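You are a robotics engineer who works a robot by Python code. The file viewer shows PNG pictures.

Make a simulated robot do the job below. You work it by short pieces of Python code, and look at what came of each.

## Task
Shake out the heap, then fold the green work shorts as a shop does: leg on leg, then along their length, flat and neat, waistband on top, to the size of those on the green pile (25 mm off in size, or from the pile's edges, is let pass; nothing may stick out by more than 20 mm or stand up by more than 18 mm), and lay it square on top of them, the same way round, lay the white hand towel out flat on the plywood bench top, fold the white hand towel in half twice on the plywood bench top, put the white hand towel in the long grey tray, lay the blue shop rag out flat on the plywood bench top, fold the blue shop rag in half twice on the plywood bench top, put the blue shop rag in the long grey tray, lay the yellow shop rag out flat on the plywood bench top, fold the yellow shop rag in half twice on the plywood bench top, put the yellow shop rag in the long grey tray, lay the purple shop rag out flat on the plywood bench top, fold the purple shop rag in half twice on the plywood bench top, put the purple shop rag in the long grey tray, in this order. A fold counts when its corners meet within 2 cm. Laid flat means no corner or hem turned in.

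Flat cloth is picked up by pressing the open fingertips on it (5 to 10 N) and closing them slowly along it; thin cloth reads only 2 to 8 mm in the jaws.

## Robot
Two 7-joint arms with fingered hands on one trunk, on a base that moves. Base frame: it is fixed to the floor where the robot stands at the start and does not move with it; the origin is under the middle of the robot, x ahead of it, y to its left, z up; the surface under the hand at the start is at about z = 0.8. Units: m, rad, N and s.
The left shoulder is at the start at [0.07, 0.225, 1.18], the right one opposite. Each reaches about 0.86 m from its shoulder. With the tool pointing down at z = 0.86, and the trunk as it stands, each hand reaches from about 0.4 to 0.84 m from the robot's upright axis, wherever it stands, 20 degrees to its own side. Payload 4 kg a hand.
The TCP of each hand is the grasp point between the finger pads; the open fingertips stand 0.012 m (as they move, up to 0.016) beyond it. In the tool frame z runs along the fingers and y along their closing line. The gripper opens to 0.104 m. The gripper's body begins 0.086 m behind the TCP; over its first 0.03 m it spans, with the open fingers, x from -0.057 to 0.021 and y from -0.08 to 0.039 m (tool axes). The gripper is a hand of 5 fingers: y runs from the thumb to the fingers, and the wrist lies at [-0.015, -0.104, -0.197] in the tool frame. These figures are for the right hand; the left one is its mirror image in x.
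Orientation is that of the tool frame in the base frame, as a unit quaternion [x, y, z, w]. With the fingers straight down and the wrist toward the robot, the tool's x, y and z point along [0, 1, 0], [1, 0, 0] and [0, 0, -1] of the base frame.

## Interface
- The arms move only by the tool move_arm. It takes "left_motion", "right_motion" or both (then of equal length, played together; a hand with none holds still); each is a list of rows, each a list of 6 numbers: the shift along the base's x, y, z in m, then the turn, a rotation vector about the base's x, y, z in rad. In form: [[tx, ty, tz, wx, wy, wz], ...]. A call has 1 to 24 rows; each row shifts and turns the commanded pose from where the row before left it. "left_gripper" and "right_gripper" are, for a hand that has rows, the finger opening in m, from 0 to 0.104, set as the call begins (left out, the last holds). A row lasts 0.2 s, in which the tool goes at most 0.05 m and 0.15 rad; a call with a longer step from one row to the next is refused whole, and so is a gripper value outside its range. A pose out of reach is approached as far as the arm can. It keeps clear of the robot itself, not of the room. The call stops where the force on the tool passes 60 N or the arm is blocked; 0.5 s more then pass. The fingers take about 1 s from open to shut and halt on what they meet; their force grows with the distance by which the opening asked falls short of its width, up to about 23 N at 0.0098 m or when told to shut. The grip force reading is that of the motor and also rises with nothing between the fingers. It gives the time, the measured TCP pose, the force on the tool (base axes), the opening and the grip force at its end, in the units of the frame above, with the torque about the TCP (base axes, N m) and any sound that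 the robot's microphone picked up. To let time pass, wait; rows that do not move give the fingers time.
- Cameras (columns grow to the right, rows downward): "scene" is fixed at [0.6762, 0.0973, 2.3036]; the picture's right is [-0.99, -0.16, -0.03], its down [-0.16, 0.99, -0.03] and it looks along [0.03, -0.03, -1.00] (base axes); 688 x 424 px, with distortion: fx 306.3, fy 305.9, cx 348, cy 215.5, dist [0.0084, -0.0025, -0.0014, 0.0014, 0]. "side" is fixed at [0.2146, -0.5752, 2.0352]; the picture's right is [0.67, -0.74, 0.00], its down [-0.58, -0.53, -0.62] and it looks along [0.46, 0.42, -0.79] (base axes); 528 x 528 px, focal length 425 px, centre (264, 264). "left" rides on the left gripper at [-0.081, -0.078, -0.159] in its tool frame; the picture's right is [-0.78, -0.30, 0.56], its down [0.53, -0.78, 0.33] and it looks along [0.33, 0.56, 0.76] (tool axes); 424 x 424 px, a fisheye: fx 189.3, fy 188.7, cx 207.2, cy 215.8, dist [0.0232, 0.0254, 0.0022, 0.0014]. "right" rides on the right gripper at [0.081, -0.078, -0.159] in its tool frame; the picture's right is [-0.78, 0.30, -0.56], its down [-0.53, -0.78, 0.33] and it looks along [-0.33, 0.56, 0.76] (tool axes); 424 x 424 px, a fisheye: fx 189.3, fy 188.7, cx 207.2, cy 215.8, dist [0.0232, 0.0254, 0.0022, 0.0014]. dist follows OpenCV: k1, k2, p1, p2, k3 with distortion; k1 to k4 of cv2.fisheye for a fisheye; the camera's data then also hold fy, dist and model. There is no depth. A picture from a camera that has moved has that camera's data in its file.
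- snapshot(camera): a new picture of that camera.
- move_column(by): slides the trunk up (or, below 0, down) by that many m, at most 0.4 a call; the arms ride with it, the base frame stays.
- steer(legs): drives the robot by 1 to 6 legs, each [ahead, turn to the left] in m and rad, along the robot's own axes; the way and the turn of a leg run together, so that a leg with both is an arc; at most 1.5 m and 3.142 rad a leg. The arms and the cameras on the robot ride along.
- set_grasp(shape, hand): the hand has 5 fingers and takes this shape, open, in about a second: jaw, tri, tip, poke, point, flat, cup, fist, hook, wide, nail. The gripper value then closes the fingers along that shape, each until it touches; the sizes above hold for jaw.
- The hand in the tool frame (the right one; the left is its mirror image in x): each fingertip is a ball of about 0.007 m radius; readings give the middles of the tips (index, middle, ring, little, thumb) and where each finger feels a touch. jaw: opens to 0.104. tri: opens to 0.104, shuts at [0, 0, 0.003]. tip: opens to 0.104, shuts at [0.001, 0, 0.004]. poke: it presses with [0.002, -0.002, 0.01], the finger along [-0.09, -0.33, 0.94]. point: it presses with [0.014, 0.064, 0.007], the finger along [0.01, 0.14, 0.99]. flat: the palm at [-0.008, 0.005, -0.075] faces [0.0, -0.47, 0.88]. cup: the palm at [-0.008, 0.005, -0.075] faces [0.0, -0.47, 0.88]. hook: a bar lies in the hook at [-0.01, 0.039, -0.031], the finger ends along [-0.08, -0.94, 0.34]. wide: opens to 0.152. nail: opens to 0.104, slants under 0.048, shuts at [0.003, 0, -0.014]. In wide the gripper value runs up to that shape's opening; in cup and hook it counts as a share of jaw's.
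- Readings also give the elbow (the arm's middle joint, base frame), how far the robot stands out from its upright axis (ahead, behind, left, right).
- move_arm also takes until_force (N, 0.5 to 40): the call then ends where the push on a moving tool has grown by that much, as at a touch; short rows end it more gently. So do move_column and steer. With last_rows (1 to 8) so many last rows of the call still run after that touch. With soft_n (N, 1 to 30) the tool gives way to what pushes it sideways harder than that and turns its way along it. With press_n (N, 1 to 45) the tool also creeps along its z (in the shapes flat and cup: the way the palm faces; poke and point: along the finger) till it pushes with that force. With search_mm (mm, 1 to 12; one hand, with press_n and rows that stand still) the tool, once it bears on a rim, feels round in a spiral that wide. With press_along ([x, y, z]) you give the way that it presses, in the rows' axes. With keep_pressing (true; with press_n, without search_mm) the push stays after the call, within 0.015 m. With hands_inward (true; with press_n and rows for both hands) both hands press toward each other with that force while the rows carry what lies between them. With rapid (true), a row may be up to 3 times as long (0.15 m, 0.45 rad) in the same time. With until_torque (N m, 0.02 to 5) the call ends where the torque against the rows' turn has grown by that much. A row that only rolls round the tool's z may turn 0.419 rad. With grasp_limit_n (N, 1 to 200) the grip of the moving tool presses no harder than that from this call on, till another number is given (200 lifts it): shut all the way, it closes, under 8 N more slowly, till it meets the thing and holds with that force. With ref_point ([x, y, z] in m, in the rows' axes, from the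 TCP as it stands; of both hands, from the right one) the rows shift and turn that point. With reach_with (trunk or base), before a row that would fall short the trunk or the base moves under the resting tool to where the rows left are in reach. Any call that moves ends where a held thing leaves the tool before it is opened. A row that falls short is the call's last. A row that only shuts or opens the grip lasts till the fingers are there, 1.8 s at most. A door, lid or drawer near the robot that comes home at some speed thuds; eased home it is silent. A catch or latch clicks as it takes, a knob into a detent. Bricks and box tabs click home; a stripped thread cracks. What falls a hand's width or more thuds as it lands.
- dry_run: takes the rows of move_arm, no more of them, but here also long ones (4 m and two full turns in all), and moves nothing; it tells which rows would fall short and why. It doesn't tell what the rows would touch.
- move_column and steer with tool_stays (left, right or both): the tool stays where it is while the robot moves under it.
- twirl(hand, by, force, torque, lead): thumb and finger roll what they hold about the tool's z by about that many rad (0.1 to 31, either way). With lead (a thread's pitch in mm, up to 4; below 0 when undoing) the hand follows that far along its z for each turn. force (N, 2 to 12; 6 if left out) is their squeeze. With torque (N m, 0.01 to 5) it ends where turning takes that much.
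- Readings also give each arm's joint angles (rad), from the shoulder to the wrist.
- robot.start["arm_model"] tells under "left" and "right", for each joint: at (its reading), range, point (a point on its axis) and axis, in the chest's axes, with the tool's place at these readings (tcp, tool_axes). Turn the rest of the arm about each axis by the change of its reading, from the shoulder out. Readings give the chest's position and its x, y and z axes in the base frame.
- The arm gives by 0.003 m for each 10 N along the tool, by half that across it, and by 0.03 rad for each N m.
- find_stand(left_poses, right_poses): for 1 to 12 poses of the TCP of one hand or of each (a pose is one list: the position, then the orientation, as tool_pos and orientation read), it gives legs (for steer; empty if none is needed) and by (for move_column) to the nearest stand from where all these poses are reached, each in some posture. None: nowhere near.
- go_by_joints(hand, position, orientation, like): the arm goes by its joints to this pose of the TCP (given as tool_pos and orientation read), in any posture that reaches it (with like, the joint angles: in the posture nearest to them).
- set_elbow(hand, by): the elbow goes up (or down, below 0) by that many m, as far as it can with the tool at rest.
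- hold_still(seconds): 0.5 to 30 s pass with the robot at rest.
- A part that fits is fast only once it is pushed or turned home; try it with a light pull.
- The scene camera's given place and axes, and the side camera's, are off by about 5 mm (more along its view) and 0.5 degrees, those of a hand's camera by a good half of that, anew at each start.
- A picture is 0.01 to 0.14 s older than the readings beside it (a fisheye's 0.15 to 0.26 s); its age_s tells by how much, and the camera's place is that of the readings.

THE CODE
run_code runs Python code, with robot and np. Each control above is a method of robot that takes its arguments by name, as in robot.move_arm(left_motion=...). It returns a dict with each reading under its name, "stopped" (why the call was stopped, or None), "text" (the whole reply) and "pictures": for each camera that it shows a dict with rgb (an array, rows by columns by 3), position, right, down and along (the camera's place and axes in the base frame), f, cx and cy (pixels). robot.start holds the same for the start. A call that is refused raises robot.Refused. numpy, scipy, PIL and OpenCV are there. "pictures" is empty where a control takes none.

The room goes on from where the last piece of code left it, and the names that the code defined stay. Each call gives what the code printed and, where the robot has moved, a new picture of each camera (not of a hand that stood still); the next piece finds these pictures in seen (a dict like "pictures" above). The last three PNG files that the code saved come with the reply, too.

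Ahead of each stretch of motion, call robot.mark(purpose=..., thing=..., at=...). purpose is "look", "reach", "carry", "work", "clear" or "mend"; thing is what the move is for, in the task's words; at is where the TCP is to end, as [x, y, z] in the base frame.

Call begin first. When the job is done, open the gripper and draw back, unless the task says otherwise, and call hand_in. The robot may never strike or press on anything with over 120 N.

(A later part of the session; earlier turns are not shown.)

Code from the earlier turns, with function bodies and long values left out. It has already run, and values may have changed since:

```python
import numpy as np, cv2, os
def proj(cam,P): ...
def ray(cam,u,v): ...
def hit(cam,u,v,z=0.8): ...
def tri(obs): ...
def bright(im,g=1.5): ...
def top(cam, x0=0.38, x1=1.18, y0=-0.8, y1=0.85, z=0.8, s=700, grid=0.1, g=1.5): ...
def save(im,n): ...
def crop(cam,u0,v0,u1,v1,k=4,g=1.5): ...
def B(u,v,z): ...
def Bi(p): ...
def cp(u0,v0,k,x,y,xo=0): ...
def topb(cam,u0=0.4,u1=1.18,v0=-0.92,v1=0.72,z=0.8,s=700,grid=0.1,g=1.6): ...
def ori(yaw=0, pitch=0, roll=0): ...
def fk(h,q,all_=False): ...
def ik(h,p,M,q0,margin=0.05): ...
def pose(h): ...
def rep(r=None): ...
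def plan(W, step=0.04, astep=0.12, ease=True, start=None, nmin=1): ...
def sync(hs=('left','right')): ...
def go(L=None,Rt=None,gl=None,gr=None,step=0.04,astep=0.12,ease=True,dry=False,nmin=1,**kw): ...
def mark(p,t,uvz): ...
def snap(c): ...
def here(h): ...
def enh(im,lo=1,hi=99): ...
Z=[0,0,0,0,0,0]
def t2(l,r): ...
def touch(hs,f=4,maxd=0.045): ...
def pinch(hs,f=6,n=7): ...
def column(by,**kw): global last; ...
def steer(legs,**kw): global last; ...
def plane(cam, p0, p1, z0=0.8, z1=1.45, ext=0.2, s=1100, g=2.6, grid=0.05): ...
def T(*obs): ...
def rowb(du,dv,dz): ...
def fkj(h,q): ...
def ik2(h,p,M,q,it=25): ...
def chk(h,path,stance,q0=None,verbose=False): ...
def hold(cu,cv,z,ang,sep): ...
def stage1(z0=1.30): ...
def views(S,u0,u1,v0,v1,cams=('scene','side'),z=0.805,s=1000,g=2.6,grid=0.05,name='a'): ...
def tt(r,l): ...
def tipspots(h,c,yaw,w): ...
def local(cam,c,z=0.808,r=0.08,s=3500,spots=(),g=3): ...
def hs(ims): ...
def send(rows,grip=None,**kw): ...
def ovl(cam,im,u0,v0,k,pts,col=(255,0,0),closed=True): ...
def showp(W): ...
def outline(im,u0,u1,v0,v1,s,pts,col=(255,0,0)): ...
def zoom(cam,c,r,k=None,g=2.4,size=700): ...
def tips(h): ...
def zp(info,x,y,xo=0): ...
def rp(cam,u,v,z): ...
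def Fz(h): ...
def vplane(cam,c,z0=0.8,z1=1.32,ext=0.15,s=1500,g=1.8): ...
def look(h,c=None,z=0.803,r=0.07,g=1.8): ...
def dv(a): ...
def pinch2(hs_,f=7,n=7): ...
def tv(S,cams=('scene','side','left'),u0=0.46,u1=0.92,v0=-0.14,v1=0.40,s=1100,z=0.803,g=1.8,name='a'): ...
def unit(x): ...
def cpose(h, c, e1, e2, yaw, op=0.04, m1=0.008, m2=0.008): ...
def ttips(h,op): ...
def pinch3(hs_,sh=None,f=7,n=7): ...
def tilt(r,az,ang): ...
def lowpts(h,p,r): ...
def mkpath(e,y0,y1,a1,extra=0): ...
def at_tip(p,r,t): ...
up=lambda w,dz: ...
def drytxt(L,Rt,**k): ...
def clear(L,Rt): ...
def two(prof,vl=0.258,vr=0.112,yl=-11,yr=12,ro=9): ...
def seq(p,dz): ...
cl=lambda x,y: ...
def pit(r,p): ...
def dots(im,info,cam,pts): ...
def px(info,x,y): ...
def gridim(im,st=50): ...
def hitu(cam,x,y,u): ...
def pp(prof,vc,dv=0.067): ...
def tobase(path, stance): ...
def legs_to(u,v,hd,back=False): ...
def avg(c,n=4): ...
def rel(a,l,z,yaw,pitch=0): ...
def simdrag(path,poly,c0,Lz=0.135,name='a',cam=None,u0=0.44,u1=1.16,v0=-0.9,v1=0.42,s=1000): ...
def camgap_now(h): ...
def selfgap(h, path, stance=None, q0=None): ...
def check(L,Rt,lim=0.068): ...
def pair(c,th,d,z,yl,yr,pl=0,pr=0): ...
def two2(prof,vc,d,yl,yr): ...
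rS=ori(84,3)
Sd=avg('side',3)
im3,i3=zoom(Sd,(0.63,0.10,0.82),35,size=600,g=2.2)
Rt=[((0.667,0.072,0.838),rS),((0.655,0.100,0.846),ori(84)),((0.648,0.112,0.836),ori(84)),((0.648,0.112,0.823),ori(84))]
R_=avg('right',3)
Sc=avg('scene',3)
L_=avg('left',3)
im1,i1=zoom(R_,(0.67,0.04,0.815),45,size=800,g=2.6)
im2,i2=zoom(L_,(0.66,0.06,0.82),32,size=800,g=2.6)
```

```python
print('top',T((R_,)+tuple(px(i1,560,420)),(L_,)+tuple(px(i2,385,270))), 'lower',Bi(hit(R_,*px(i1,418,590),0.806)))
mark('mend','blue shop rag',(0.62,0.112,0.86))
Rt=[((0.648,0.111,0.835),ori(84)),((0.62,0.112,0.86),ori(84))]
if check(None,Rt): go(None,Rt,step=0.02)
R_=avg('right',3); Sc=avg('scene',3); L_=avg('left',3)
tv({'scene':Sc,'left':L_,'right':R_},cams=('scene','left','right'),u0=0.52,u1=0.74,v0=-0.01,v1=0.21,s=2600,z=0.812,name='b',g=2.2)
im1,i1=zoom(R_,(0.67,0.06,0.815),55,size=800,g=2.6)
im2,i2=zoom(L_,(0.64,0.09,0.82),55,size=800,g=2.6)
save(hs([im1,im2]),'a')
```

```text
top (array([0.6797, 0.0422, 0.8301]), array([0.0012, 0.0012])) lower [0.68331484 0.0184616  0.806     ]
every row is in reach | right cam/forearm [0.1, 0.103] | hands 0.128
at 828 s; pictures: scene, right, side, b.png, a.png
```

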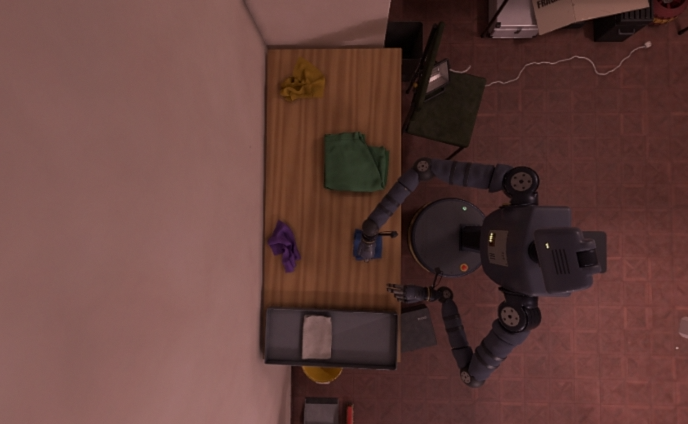

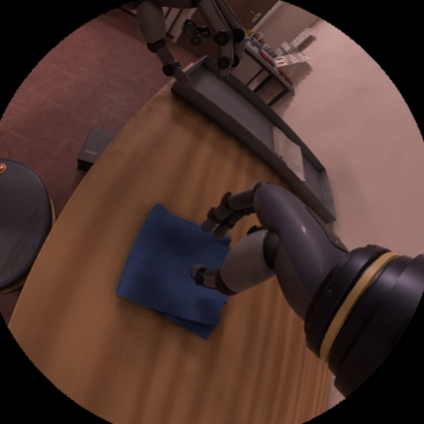

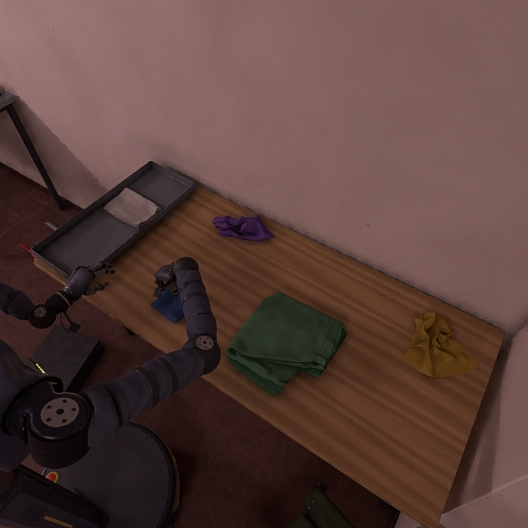

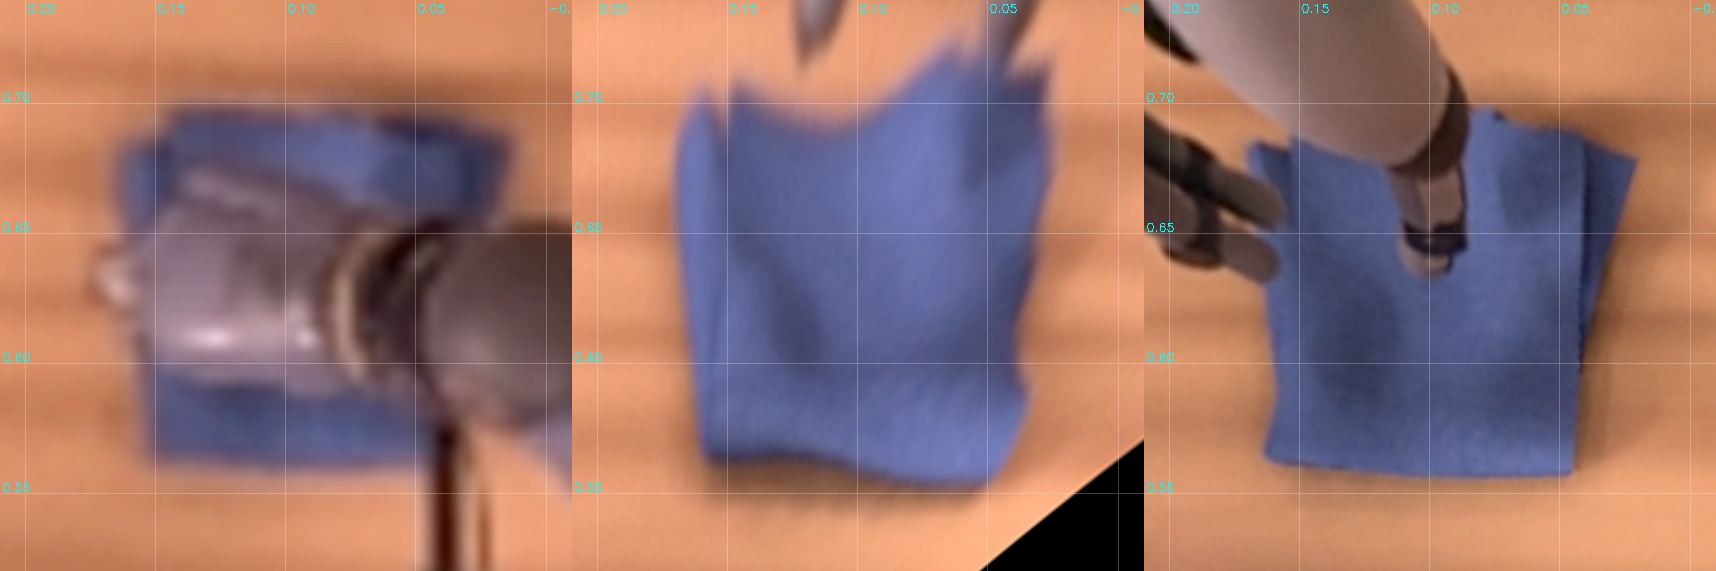

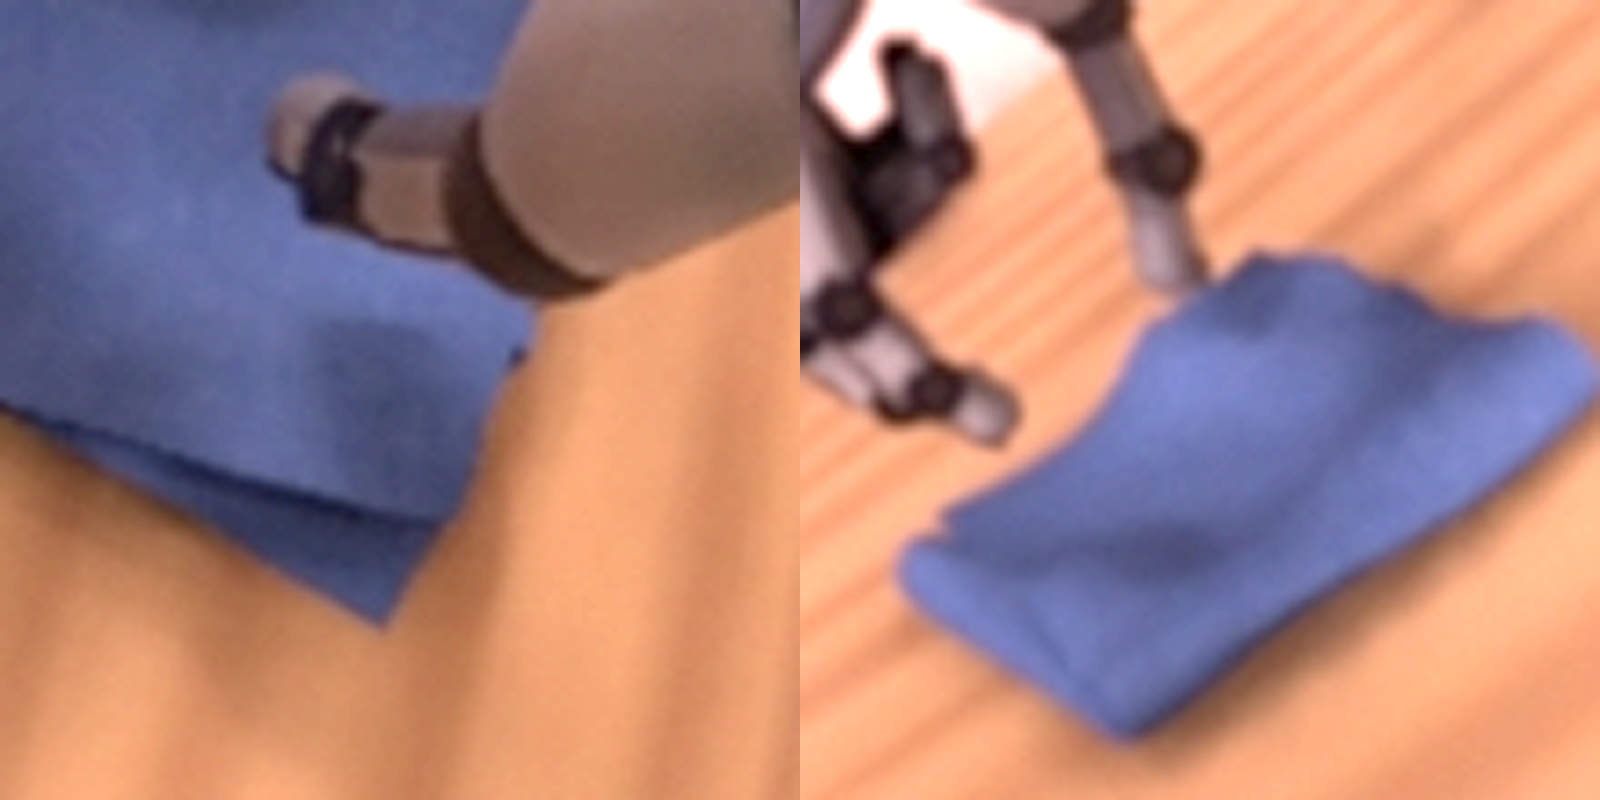

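```python
def hitv(cam,x,y,v):
    a=Bi(hit(cam,x,y,0.80)); b=Bi(hit(cam,x,y,0.85))
    t=(v-a[1])/(b[1]-a[1]); return a+(b-a)*t
print('c4',T((R_,)+tuple(px(i1,450,520)),(L_,)+tuple(px(i2,455,250))))
for p in ((455,250),(520,255),(570,280),(610,292),(660,320),(730,312)):
    print(p,[np.round(hitv(L_,*px(i2,*p),v),4) for v in (0.040,0.046)])
for p in ((450,520),(350,505),(250,472),(150,440),(50,415)):
    print(p,[np.round(Bi(hit(R_,*px(i1,*p),z)),4) for z in (0.815,0.825)])
for op in (0.0,0.02,0.03,0.04): print(op,np.round(ttips('right',op),4).tolist())
```

```text
c4 (array([0.6774, 0.0422, 0.8261]), array([0.001, 0.001]))
(455, 250) [array([0.6844, 0.04  , 0.8239]), array([0.6713, 0.046 , 0.8292])]
(520, 255) [array([0.6525, 0.04  , 0.825 ]), array([0.6406, 0.046 , 0.8302])]
(570, 280) [array([0.6359, 0.04  , 0.8195]), array([0.6246, 0.046 , 0.825 ])]
(610, 292) [array([0.6216, 0.04  , 0.8178]), array([0.6108, 0.046 , 0.8234])]
(660, 320) [array([0.6074, 0.04  , 0.8123]), array([0.5972, 0.046 , 0.8181])]
(730, 312) [array([0.5815, 0.04  , 0.8179]), array([0.5723, 0.046 , 0.8234])]
(450, 520) [array([0.6851, 0.0415, 0.815 ]), array([0.6775, 0.0415, 0.825 ])]
(350, 505) [array([0.6642, 0.0406, 0.815 ]), array([0.6576, 0.0407, 0.825 ])]
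(250, 472) [array([0.6443, 0.0422, 0.815 ]), array([0.6387, 0.0422, 0.825 ])]
(150, 440) [array([0.6259, 0.0432, 0.815 ]), array([0.6212, 0.0432, 0.825 ])]
(50, 415) [array([0.609 , 0.0428, 0.815 ]), array([0.6051, 0.0428, 0.825 ])]
0.0 [[0.008, 0.007, 0.004], [-0.008, 0.007, 0.004], [0.0, -0.007, 0.003]]
0.02 [[0.008, 0.017, 0.004], [-0.008, 0.017, 0.004], [0.0, -0.017, 0.003]]
0.03 [[0.008, 0.022, 0.004], [-0.008, 0.022, 0.004], [0.0, -0.022, 0.003]]
0.04 [[0.008, 0.027, 0.004], [-0.008, 0.027, 0.004], [0.0, -0.027, 0.003]]
at 828 s; pictures: none, as the robot has not moved
```

```python
mark('mend','blue shop rag',(0.66,-0.005,0.842))
Rt=[((0.64,0.05,0.868),ori(84,20)),((0.66,-0.005,0.842),ori(84,42))]
p=B(0.66,-0.005,0.842); M=ori(84,42).as_matrix()
for nm,t in (('wrist',[-0.015,-0.104,-0.197]),('cam',[0.081,-0.078,-0.159]),('body',[0,-0.08,-0.086])): print(nm,np.round(Bi(p+M@np.array(t)),3))
print(chk('right',Rt,(0.054,0.072,0,1.228),verbose=True))
if check(None,Rt): go(None,Rt,gr=0.03,step=0.03)
rep()
R_=avg('right',4)
im1,i1=zoom(R_,(0.64,0.05,0.815),75,size=1100,g=2.8)
save(im1,'a')
```

```text
wrist [ 0.653 -0.215  0.919]
cam [ 0.562 -0.16   0.908]
body [ 0.648 -0.121  0.852]
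    right [0.64 0.05 0.87] e0.000/0.000 x0.56 m0.86 [ 0.98  0.46 -1.18  1.17  1.97 -0.9  -1.23] el [ 0.38 -0.28  1.06] wr [ 0.64 -0.12  1.02]
    right [ 0.66 -0.    0.84] e0.000/0.000 x0.62 m0.59 [ 0.82  0.35 -0.82  0.69  2.28 -1.24 -1.82] el [ 0.36 -0.25  1.02] wr [ 0.65 -0.21  0.92]
e0.000/0.000 x0.56 m0.86 | e0.000/0.000 x0.62 m0.59
every row is in reach | right cam/forearm [0.096, 0.075] | hands 0.135
t 829.9 stopped None base [0.0423, 0.0795, 0.144] chest z 1.2294
  left uvz [0.521  0.2696 0.9312] yaw -7 z [ 0.79 -0.   -0.61] F [-0.4, 0.9, -0.4] w 0.0366 g 0.1 q [ 0.56  1.05 -1.53  2.24 -1.01 -1.3   1.83] el [0.22 0.57 1.07]
  right uvz [ 0.6607 -0.0043  0.8404] yaw 84 z [ 0.07  0.67 -0.74] F [-0.1, 0.1, 0.2] w 0.0303 g 0.0 q [ 0.85  0.33 -0.87  0.62  2.32 -1.26 -1.86] el [ 0.36 -0.25  1.03]
at 830 s; pictures: scene, right, side, a.png
```

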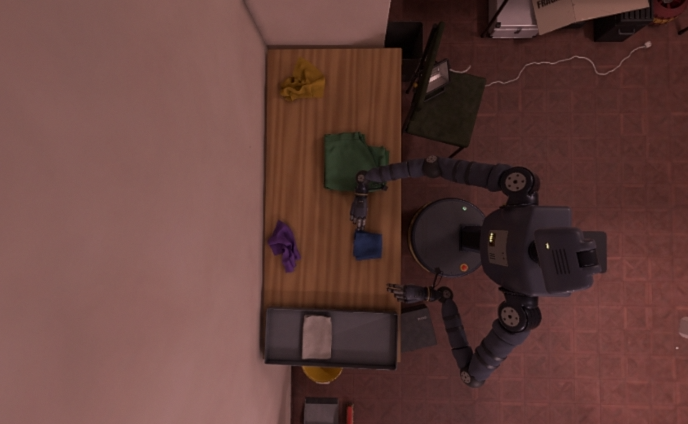

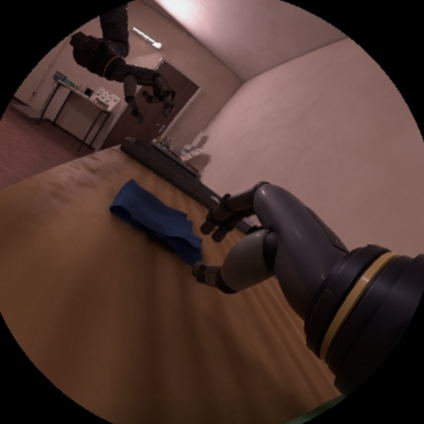

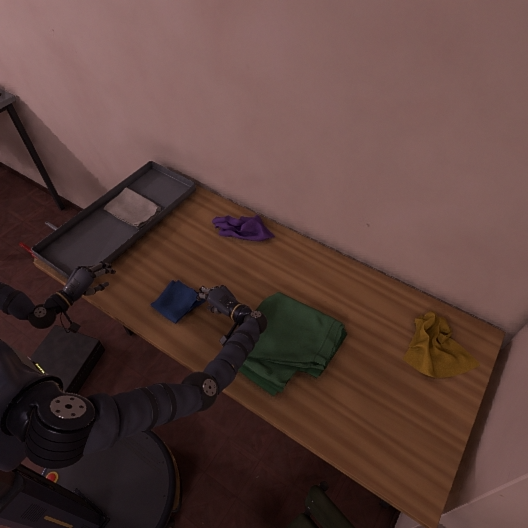

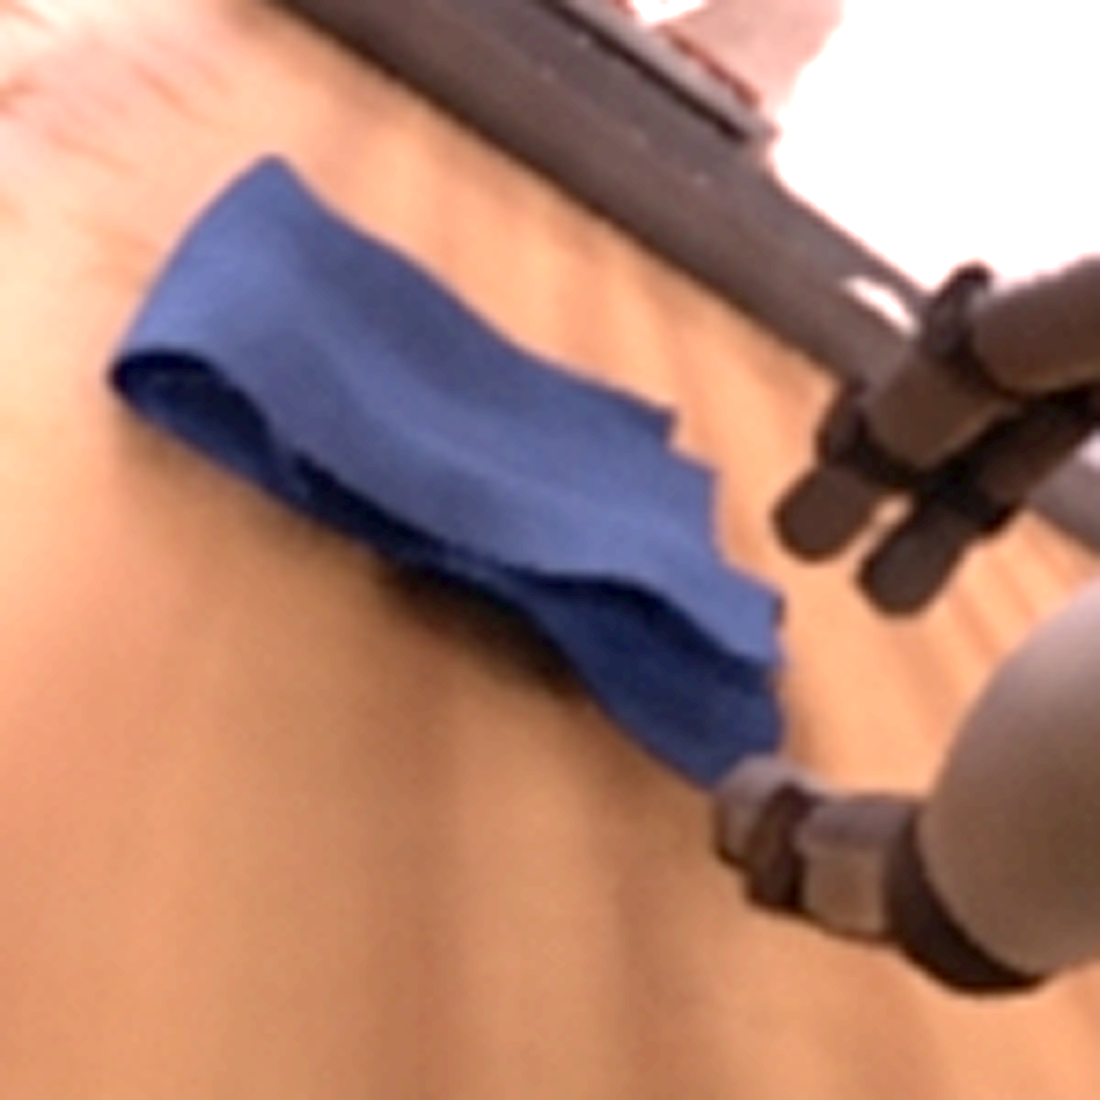

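```python
R_=avg('right',16)
x0,y0=105,195
a=R_['rgb'][y0:y0+80,x0:x0+105].astype(np.float32)
a=cv2.resize(a,None,fx=15,fy=15,interpolation=cv2.INTER_LANCZOS4)
b=a[...,2]
lo,hi=np.percentile(b,0.2),np.percentile(b,75)
g=np.clip((b-lo)/(hi-lo),0,1)**0.7
save((np.dstack([g,g,g])*255).astype(np.uint8),'a')
c=np.clip(a/45,0,1)**0.8
save((c*255).astype(np.uint8),'b')
```

```text
at 830 s; pictures: a.png, b.png
```

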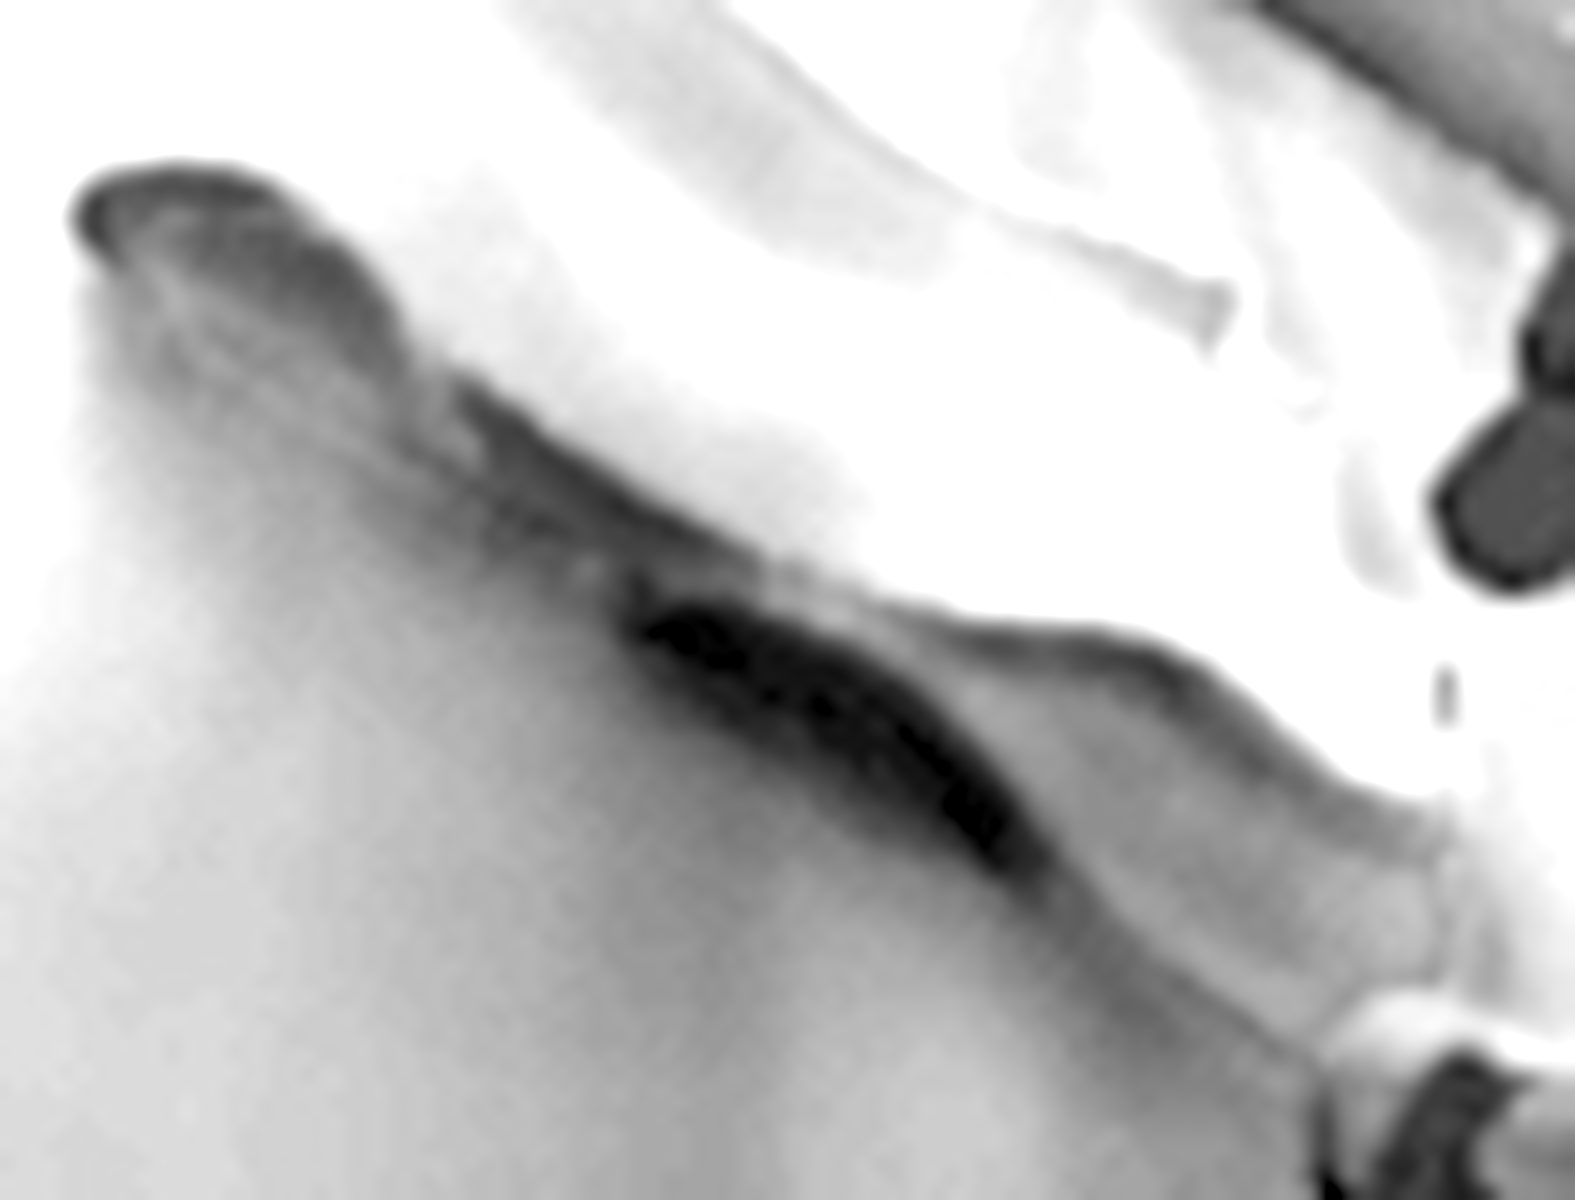

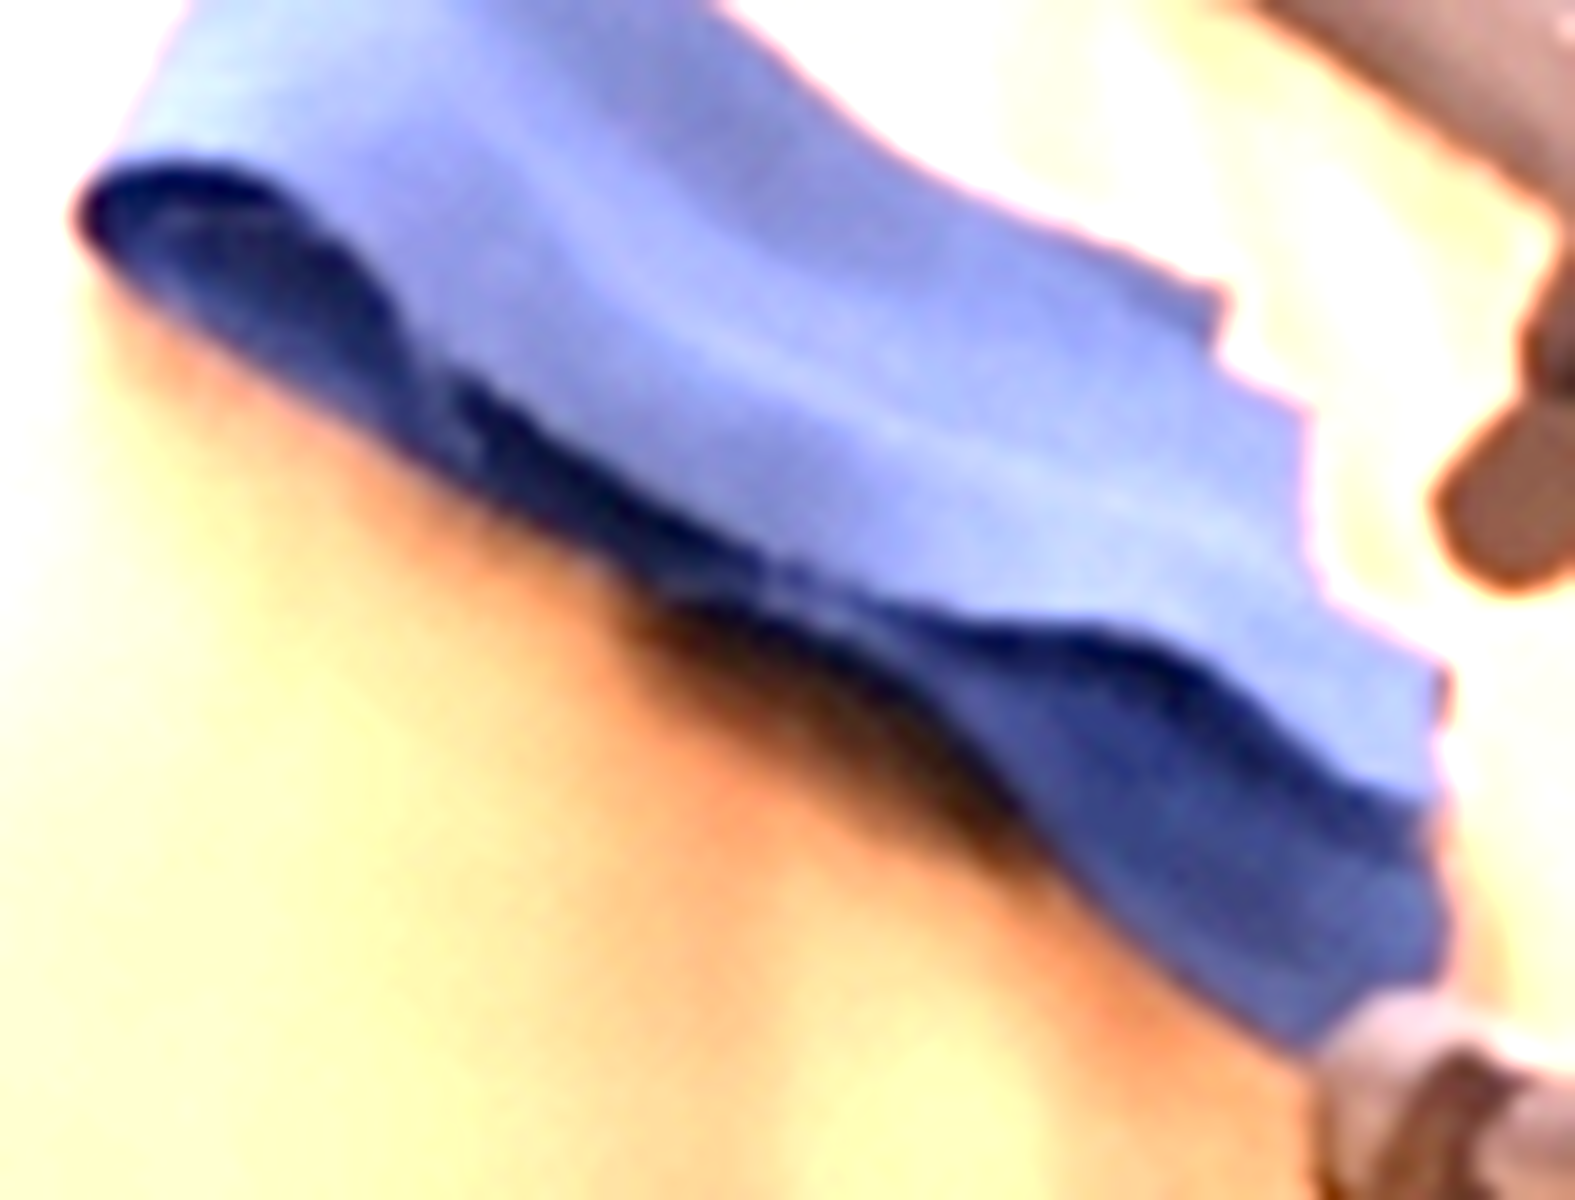

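```python
ic=(105,195,15.0)
for p in ((1310,1065),(1150,960),(1030,830),(950,725),(870,660),(780,620),(690,605),(610,580),(480,500),(300,400)):
    print(p,[np.round(hitv(R_,*px(ic,*p),v),4).tolist() for v in (0.02,0.03,0.04)])
print('layer4')
for p in ((1440,805),(1300,750),(1130,630),(960,625),(780,570),(600,470),(450,370)):
    print(p,np.round(hitv(R_,*px(ic,*p),0.042),4))
print(tips('right')[[0,1,4]])
Sc=avg('scene',6); Sd=avg('side',6)
tv({'scene':Sc,'side':Sd},cams=('scene','side'),u0=0.52,u1=0.74,v0=-0.01,v1=0.21,s=3000,z=0.812,name='b',g=2.2)
```

```text
(1310, 1065) [[0.6767, 0.02, 0.8038], [0.683, 0.03, 0.7981], [0.6894, 0.04, 0.7924]]
(1150, 960) [[0.659, 0.02, 0.8063], [0.6643, 0.03, 0.8007], [0.6697, 0.04, 0.7952]]
(1030, 830) [[0.6439, 0.02, 0.8119], [0.6484, 0.03, 0.8066], [0.6529, 0.04, 0.8014]]
(950, 725) [[0.6335, 0.02, 0.8167], [0.6374, 0.03, 0.8117], [0.6413, 0.04, 0.8067]]
(870, 660) [[0.6254, 0.02, 0.8183], [0.6289, 0.03, 0.8135], [0.6323, 0.04, 0.8086]]
(780, 620) [[0.618, 0.02, 0.8177], [0.6211, 0.03, 0.8128], [0.6242, 0.04, 0.8079]]
(690, 605) [[0.6119, 0.02, 0.8154], [0.6146, 0.03, 0.8103], [0.6173, 0.04, 0.8053]]
(610, 580) [[0.6059, 0.02, 0.8141], [0.6083, 0.03, 0.8089], [0.6107, 0.04, 0.8038]]
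(480, 500) [[0.5948, 0.02, 0.8147], [0.5966, 0.03, 0.8096], [0.5984, 0.04, 0.8045]]
(300, 400) [[0.5803, 0.02, 0.8146], [0.5812, 0.03, 0.8095], [0.5822, 0.04, 0.8044]]
layer4
(1440, 805) [0.6833 0.042  0.8207]
(1300, 750) [0.6691 0.042  0.819 ]
(1130, 630) [0.6498 0.042  0.8212]
(960, 625) [0.6375 0.042  0.8143]
(780, 570) [0.6223 0.042  0.8109]
(600, 470) [0.6055 0.042  0.8109]
(450, 370) [0.5912 0.042  0.812 ]
[[ 0.65433662  0.01527961  0.85170008]
 [ 0.67079036  0.01302736  0.85192762]
 [ 0.65948901 -0.0199585   0.82229398]]
at 830 s; pictures: b.png
```

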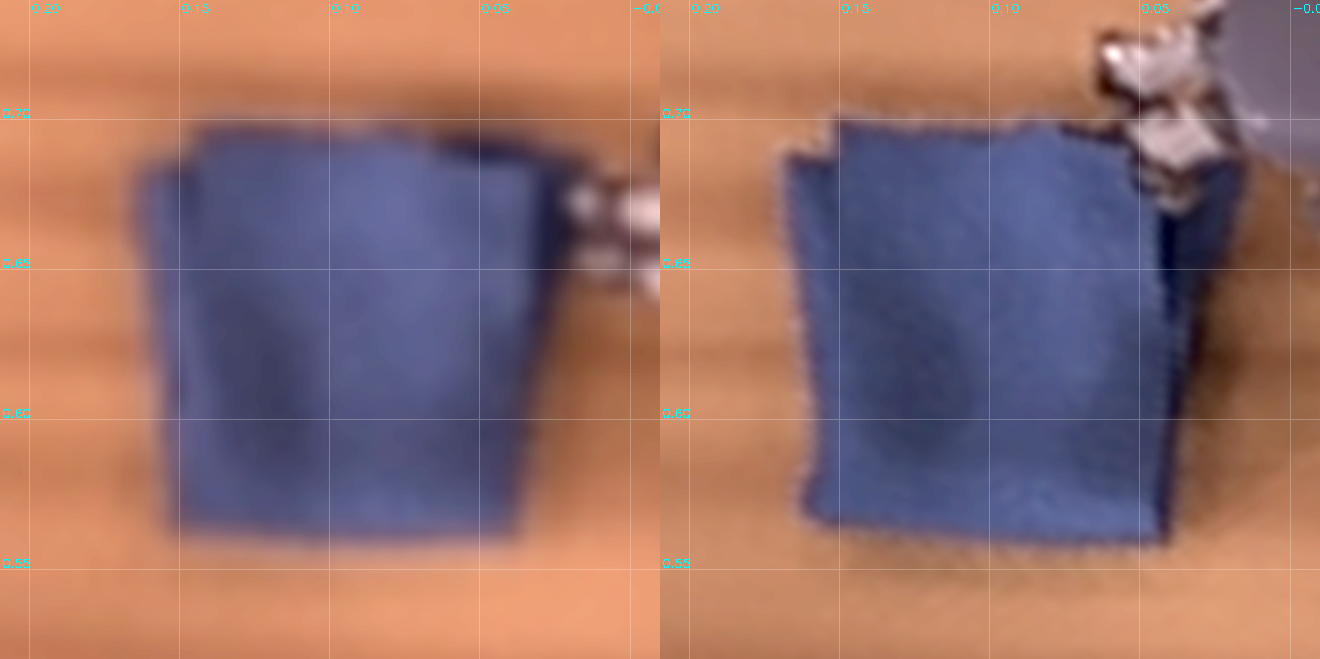

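```python
ys=np.linspace(88,-100,9)
path=[((0.595-0.03*k/8,0.10-0.03*k/8,0.816),ori(y)) for k,y in enumerate(ys)]
pre=[((0.63,0.03,0.862),ori(84,22)),((0.598,0.095,0.85),ori(88))]
print(chk('right',pre+path,(0.054,0.072,0,1.228),verbose=True))
print(check(None,pre+path))
```

```text
right [0.63 0.03 0.86] e0.000/0.000 x0.55 m0.90 [ 0.9   0.51 -1.09  1.2   1.97 -0.93 -1.28] el [ 0.36 -0.3   1.05] wr [ 0.63 -0.14  1.01]
    right [0.6  0.1  0.85] e0.000/0.000 x0.54 m0.74 [ 1.12  0.34 -1.41  1.28  1.6  -0.95 -0.77] el [ 0.41 -0.24  1.09] wr [ 0.61 -0.01  1.05]
    right [0.6  0.1  0.82] e0.000/0.000 x0.55 m0.71 [ 1.06  0.31 -1.41  1.21  1.58 -0.91 -0.82] el [ 0.41 -0.23  1.07] wr [ 0.61 -0.    1.01]
    right [0.59 0.1  0.82] e0.000/0.000 x0.51 m0.79 [ 1.05  0.39 -1.48  1.44  1.17 -0.75 -0.09] el [ 0.4  -0.26  1.08] wr [ 0.56 -0.    1.01]
    right [0.59 0.09 0.82] e0.000/0.000 x0.48 m0.80 [ 0.97  0.4  -1.43  1.58  0.68 -0.91  0.58] el [ 0.38 -0.26  1.05] wr [0.52 0.01 1.01]
    right [0.58 0.09 0.82] e0.000/0.000 x0.47 m0.74 [ 0.87  0.34 -1.35  1.64  0.37 -1.2   1.03] el [ 0.37 -0.24  1.03] wr [0.49 0.04 1.01]
    right [0.58 0.08 0.82] e0.000/0.000 x0.47 m0.51 [ 0.81  0.23 -1.31  1.61  0.21 -1.49  1.36] el [ 0.36 -0.21  1.01] wr [0.47 0.08 1.01]
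    right [0.58 0.08 0.82] e0.000/0.000 x0.50 m0.26 [ 0.78  0.1  -1.26  1.5   0.12 -1.75  1.65] el [ 0.36 -0.17  1.  ] wr [0.48 0.12 1.01]
    right [0.57 0.08 0.82] e0.000/0.000 x0.53 m0.06 [ 0.77 -0.03 -1.19  1.33  0.1  -1.95  1.92] el [ 0.36 -0.13  1.  ] wr [0.5  0.15 1.01]
    right [0.57 0.07 0.82] e0.000/0.000 x0.56 m0.04 [ 1.05 -0.07 -1.52  1.13  0.7  -1.96  2.51] el [ 0.41 -0.11  1.07] wr [0.53 0.17 1.01]
    right [0.56 0.07 0.82] e0.000/0.000 x0.59 m0.04 [ 1.13 -0.15 -1.59  0.9   1.   -1.96  2.83] el [ 0.42 -0.08  1.09] wr [0.57 0.18 1.01]
e0.000/0.000 x0.55 m0.90 | e0.000/0.000 x0.54 m0.74 | e0.000/0.000 x0.55 m0.71 | e0.000/0.000 x0.51 m0.79 | e0.000/0.000 x0.48 m0.80 | e0.000/0.000 x0.47 m0.74 | e0.000/0.000 x0.47 m0.51 | e0.000/0.000 x0.50 m0.26 | e0.000/0.000 x0.53 m0.06 | e0.000/0.000 x0.56 m0.04 | e0.000/0.000 x0.59 m0.04
every row is in reach | right cam/forearm [0.083, 0.097, 0.101, 0.105, 0.107, 0.107, 0.107, 0.107, 0.107, 0.107, 0.106] | hands 0.039
True
at 830 s; pictures: scene, side
```

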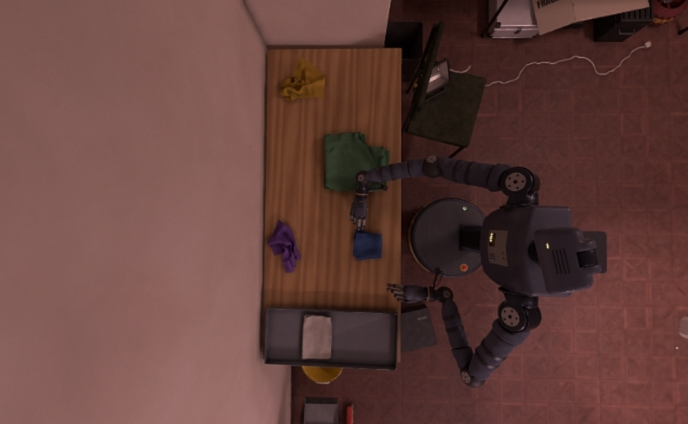

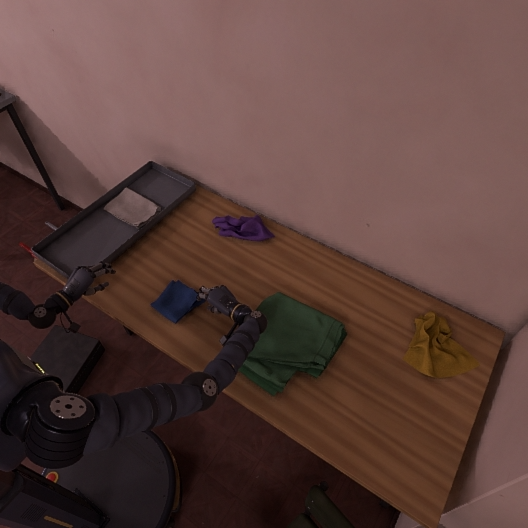

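```python
for y0 in (120,130):
    ys=np.linspace(y0,y0-186,9)
    path=[((0.607-0.035*k/8,0.10-0.04*k/8,0.816),ori(y)) for k,y in enumerate(ys)]
    pre=[((0.63,0.03,0.862),ori(95,22)),((0.607,0.095,0.85),ori(y0))]
    print(chk('right',pre+path,(0.054,0.072,0,1.228),verbose=False))
    print(check(None,pre+path))
```

```text
e0.000/0.000 x0.58 m0.81 | e0.000/0.000 x0.60 m0.52 | e0.000/0.000 x0.61 m0.46 | e0.000/0.000 x0.57 m0.65 | e0.000/0.000 x0.53 m0.77 | e0.000/0.000 x0.49 m0.82 | e0.000/0.000 x0.47 m0.78 | e0.000/0.000 x0.47 m0.64 | e0.000/0.000 x0.48 m0.36 | e0.000/0.000 x0.51 m0.14 | e0.000/0.000 x0.54 m0.05
every row is in reach | right cam/forearm [0.077, 0.063, 0.067, 0.074, 0.099, 0.107, 0.107, 0.107, 0.107, 0.107, 0.107] | hands 0.053
False
e0.000/0.000 x0.58 m0.81 | e0.000/0.000 x0.62 m0.43 | e0.000/0.000 x0.63 m0.35 | e0.000/0.000 x0.59 m0.59 | e0.000/0.000 x0.54 m0.74 | e0.000/0.000 x0.50 m0.82 | e0.000/0.000 x0.47 m0.81 | e0.000/0.000 x0.46 m0.74 | e0.000/0.000 x0.47 m0.47 | e0.000/0.000 x0.49 m0.22 | e0.000/0.000 x0.52 m0.04
every row is in reach | right cam/forearm [0.077, 0.057, 0.064, 0.065, 0.089, 0.106, 0.107, 0.107, 0.107, 0.107, 0.107] | hands 0.054
False
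at 830 s; pictures: scene, side
```

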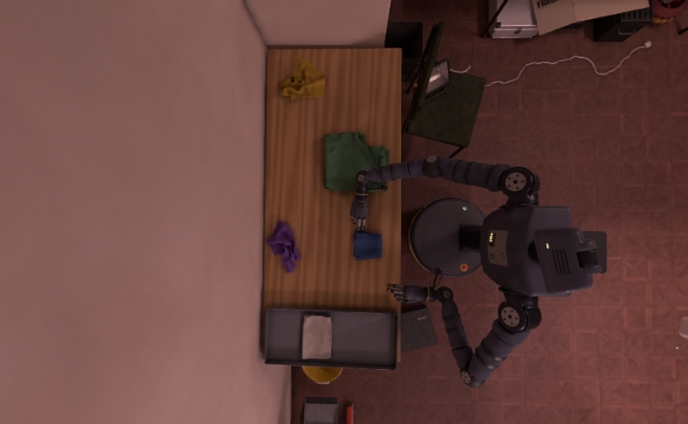

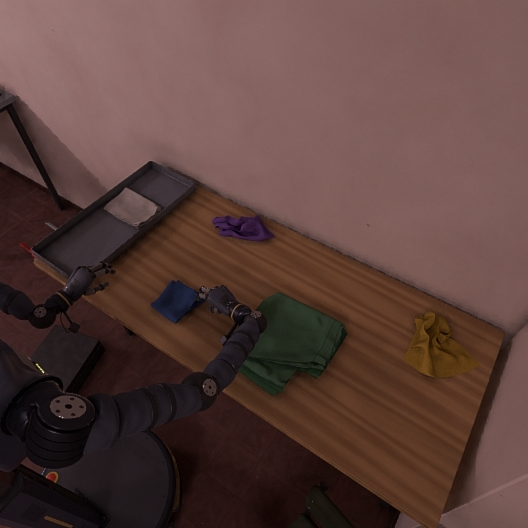

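```python
mark('mend','blue shop rag',(0.595,0.10,0.816))
pre=[((0.635,0.035,0.865),ori(88,22)),((0.602,0.095,0.855),ori(95)),((0.600,0.10,0.838),ori(95)),((0.600,0.10,0.822),ori(95))]
if check(None,pre): go(None,pre,gr=0.05,step=0.03)
send({'right':[rowb(0,0,-0.004),Z,Z]},press_n=3.5)
rep()
def turnrows(dyaw,du,dv,n):
    w=np.sin(np.pi*(np.arange(n)+0.5)/n)**0.5; w/=w.sum()
    out=[]
    for k in w:
        r=list(rowb(du*k,dv*k,0)); r[5]=float(np.radians(dyaw)*k); out.append(r)
    return out
rows=turnrows(-130,-0.005,0,22); print(max(abs(r[5]) for r in rows))
send({'right':rows},press_n=3.5)
rep()
R_=avg('right',3); Sc=avg('scene',3); L_=avg('left',3); Sd=avg('side',3)
tv({'scene':Sc,'side':Sd,'right':R_},cams=('scene','side','right'),u0=0.45,u1=0.71,v0=-0.04,v1=0.22,s=2200,z=0.810,name='b',g=2.2)
```

```text
every row is in reach | right cam/forearm [0.081, 0.091, 0.094, 0.094] | hands 0.128
t 832.9 stopped None base [0.0423, 0.0795, 0.144] chest z 1.228
  left uvz [0.5209 0.2697 0.9314] yaw -7 z [ 0.79 -0.   -0.61] F [0.7, 0.0, -0.4] w 0.0366 g 0.0 q [ 0.56  1.06 -1.53  2.25 -1.   -1.3   1.82] el [0.22 0.57 1.08]
  right uvz [0.5991 0.1007 0.8144] yaw 95 z [ 0. -0. -1.] F [0.3, -0.6, 2.6] w 0.0494 g 0.0 q [ 1.11  0.24 -1.46  1.08  1.73 -0.96 -1.04] el [ 0.41 -0.22  1.08]
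0.13466871446887266
t 837.7 stopped None base [0.0423, 0.0795, 0.144] chest z 1.2269
  left uvz [0.5195 0.2699 0.9311] yaw -7 z [ 0.79 -0.   -0.61] F [1.0, 0.0, -0.5] w 0.0366 g 0.1 q [ 0.56  1.06 -1.53  2.25 -1.   -1.3   1.82] el [0.22 0.57 1.08]
  right uvz [0.5952 0.1009 0.8155] yaw -35 z [-0.01  0.   -1.  ] F [0.4, -2.1, 5.4] w 0.0493 g 0.0 q [ 0.83 -0.01 -1.26  1.31  0.14 -1.74  1.71] el [ 0.37 -0.13  1.01]
at 838 s; pictures: scene, right, side, b.png
```

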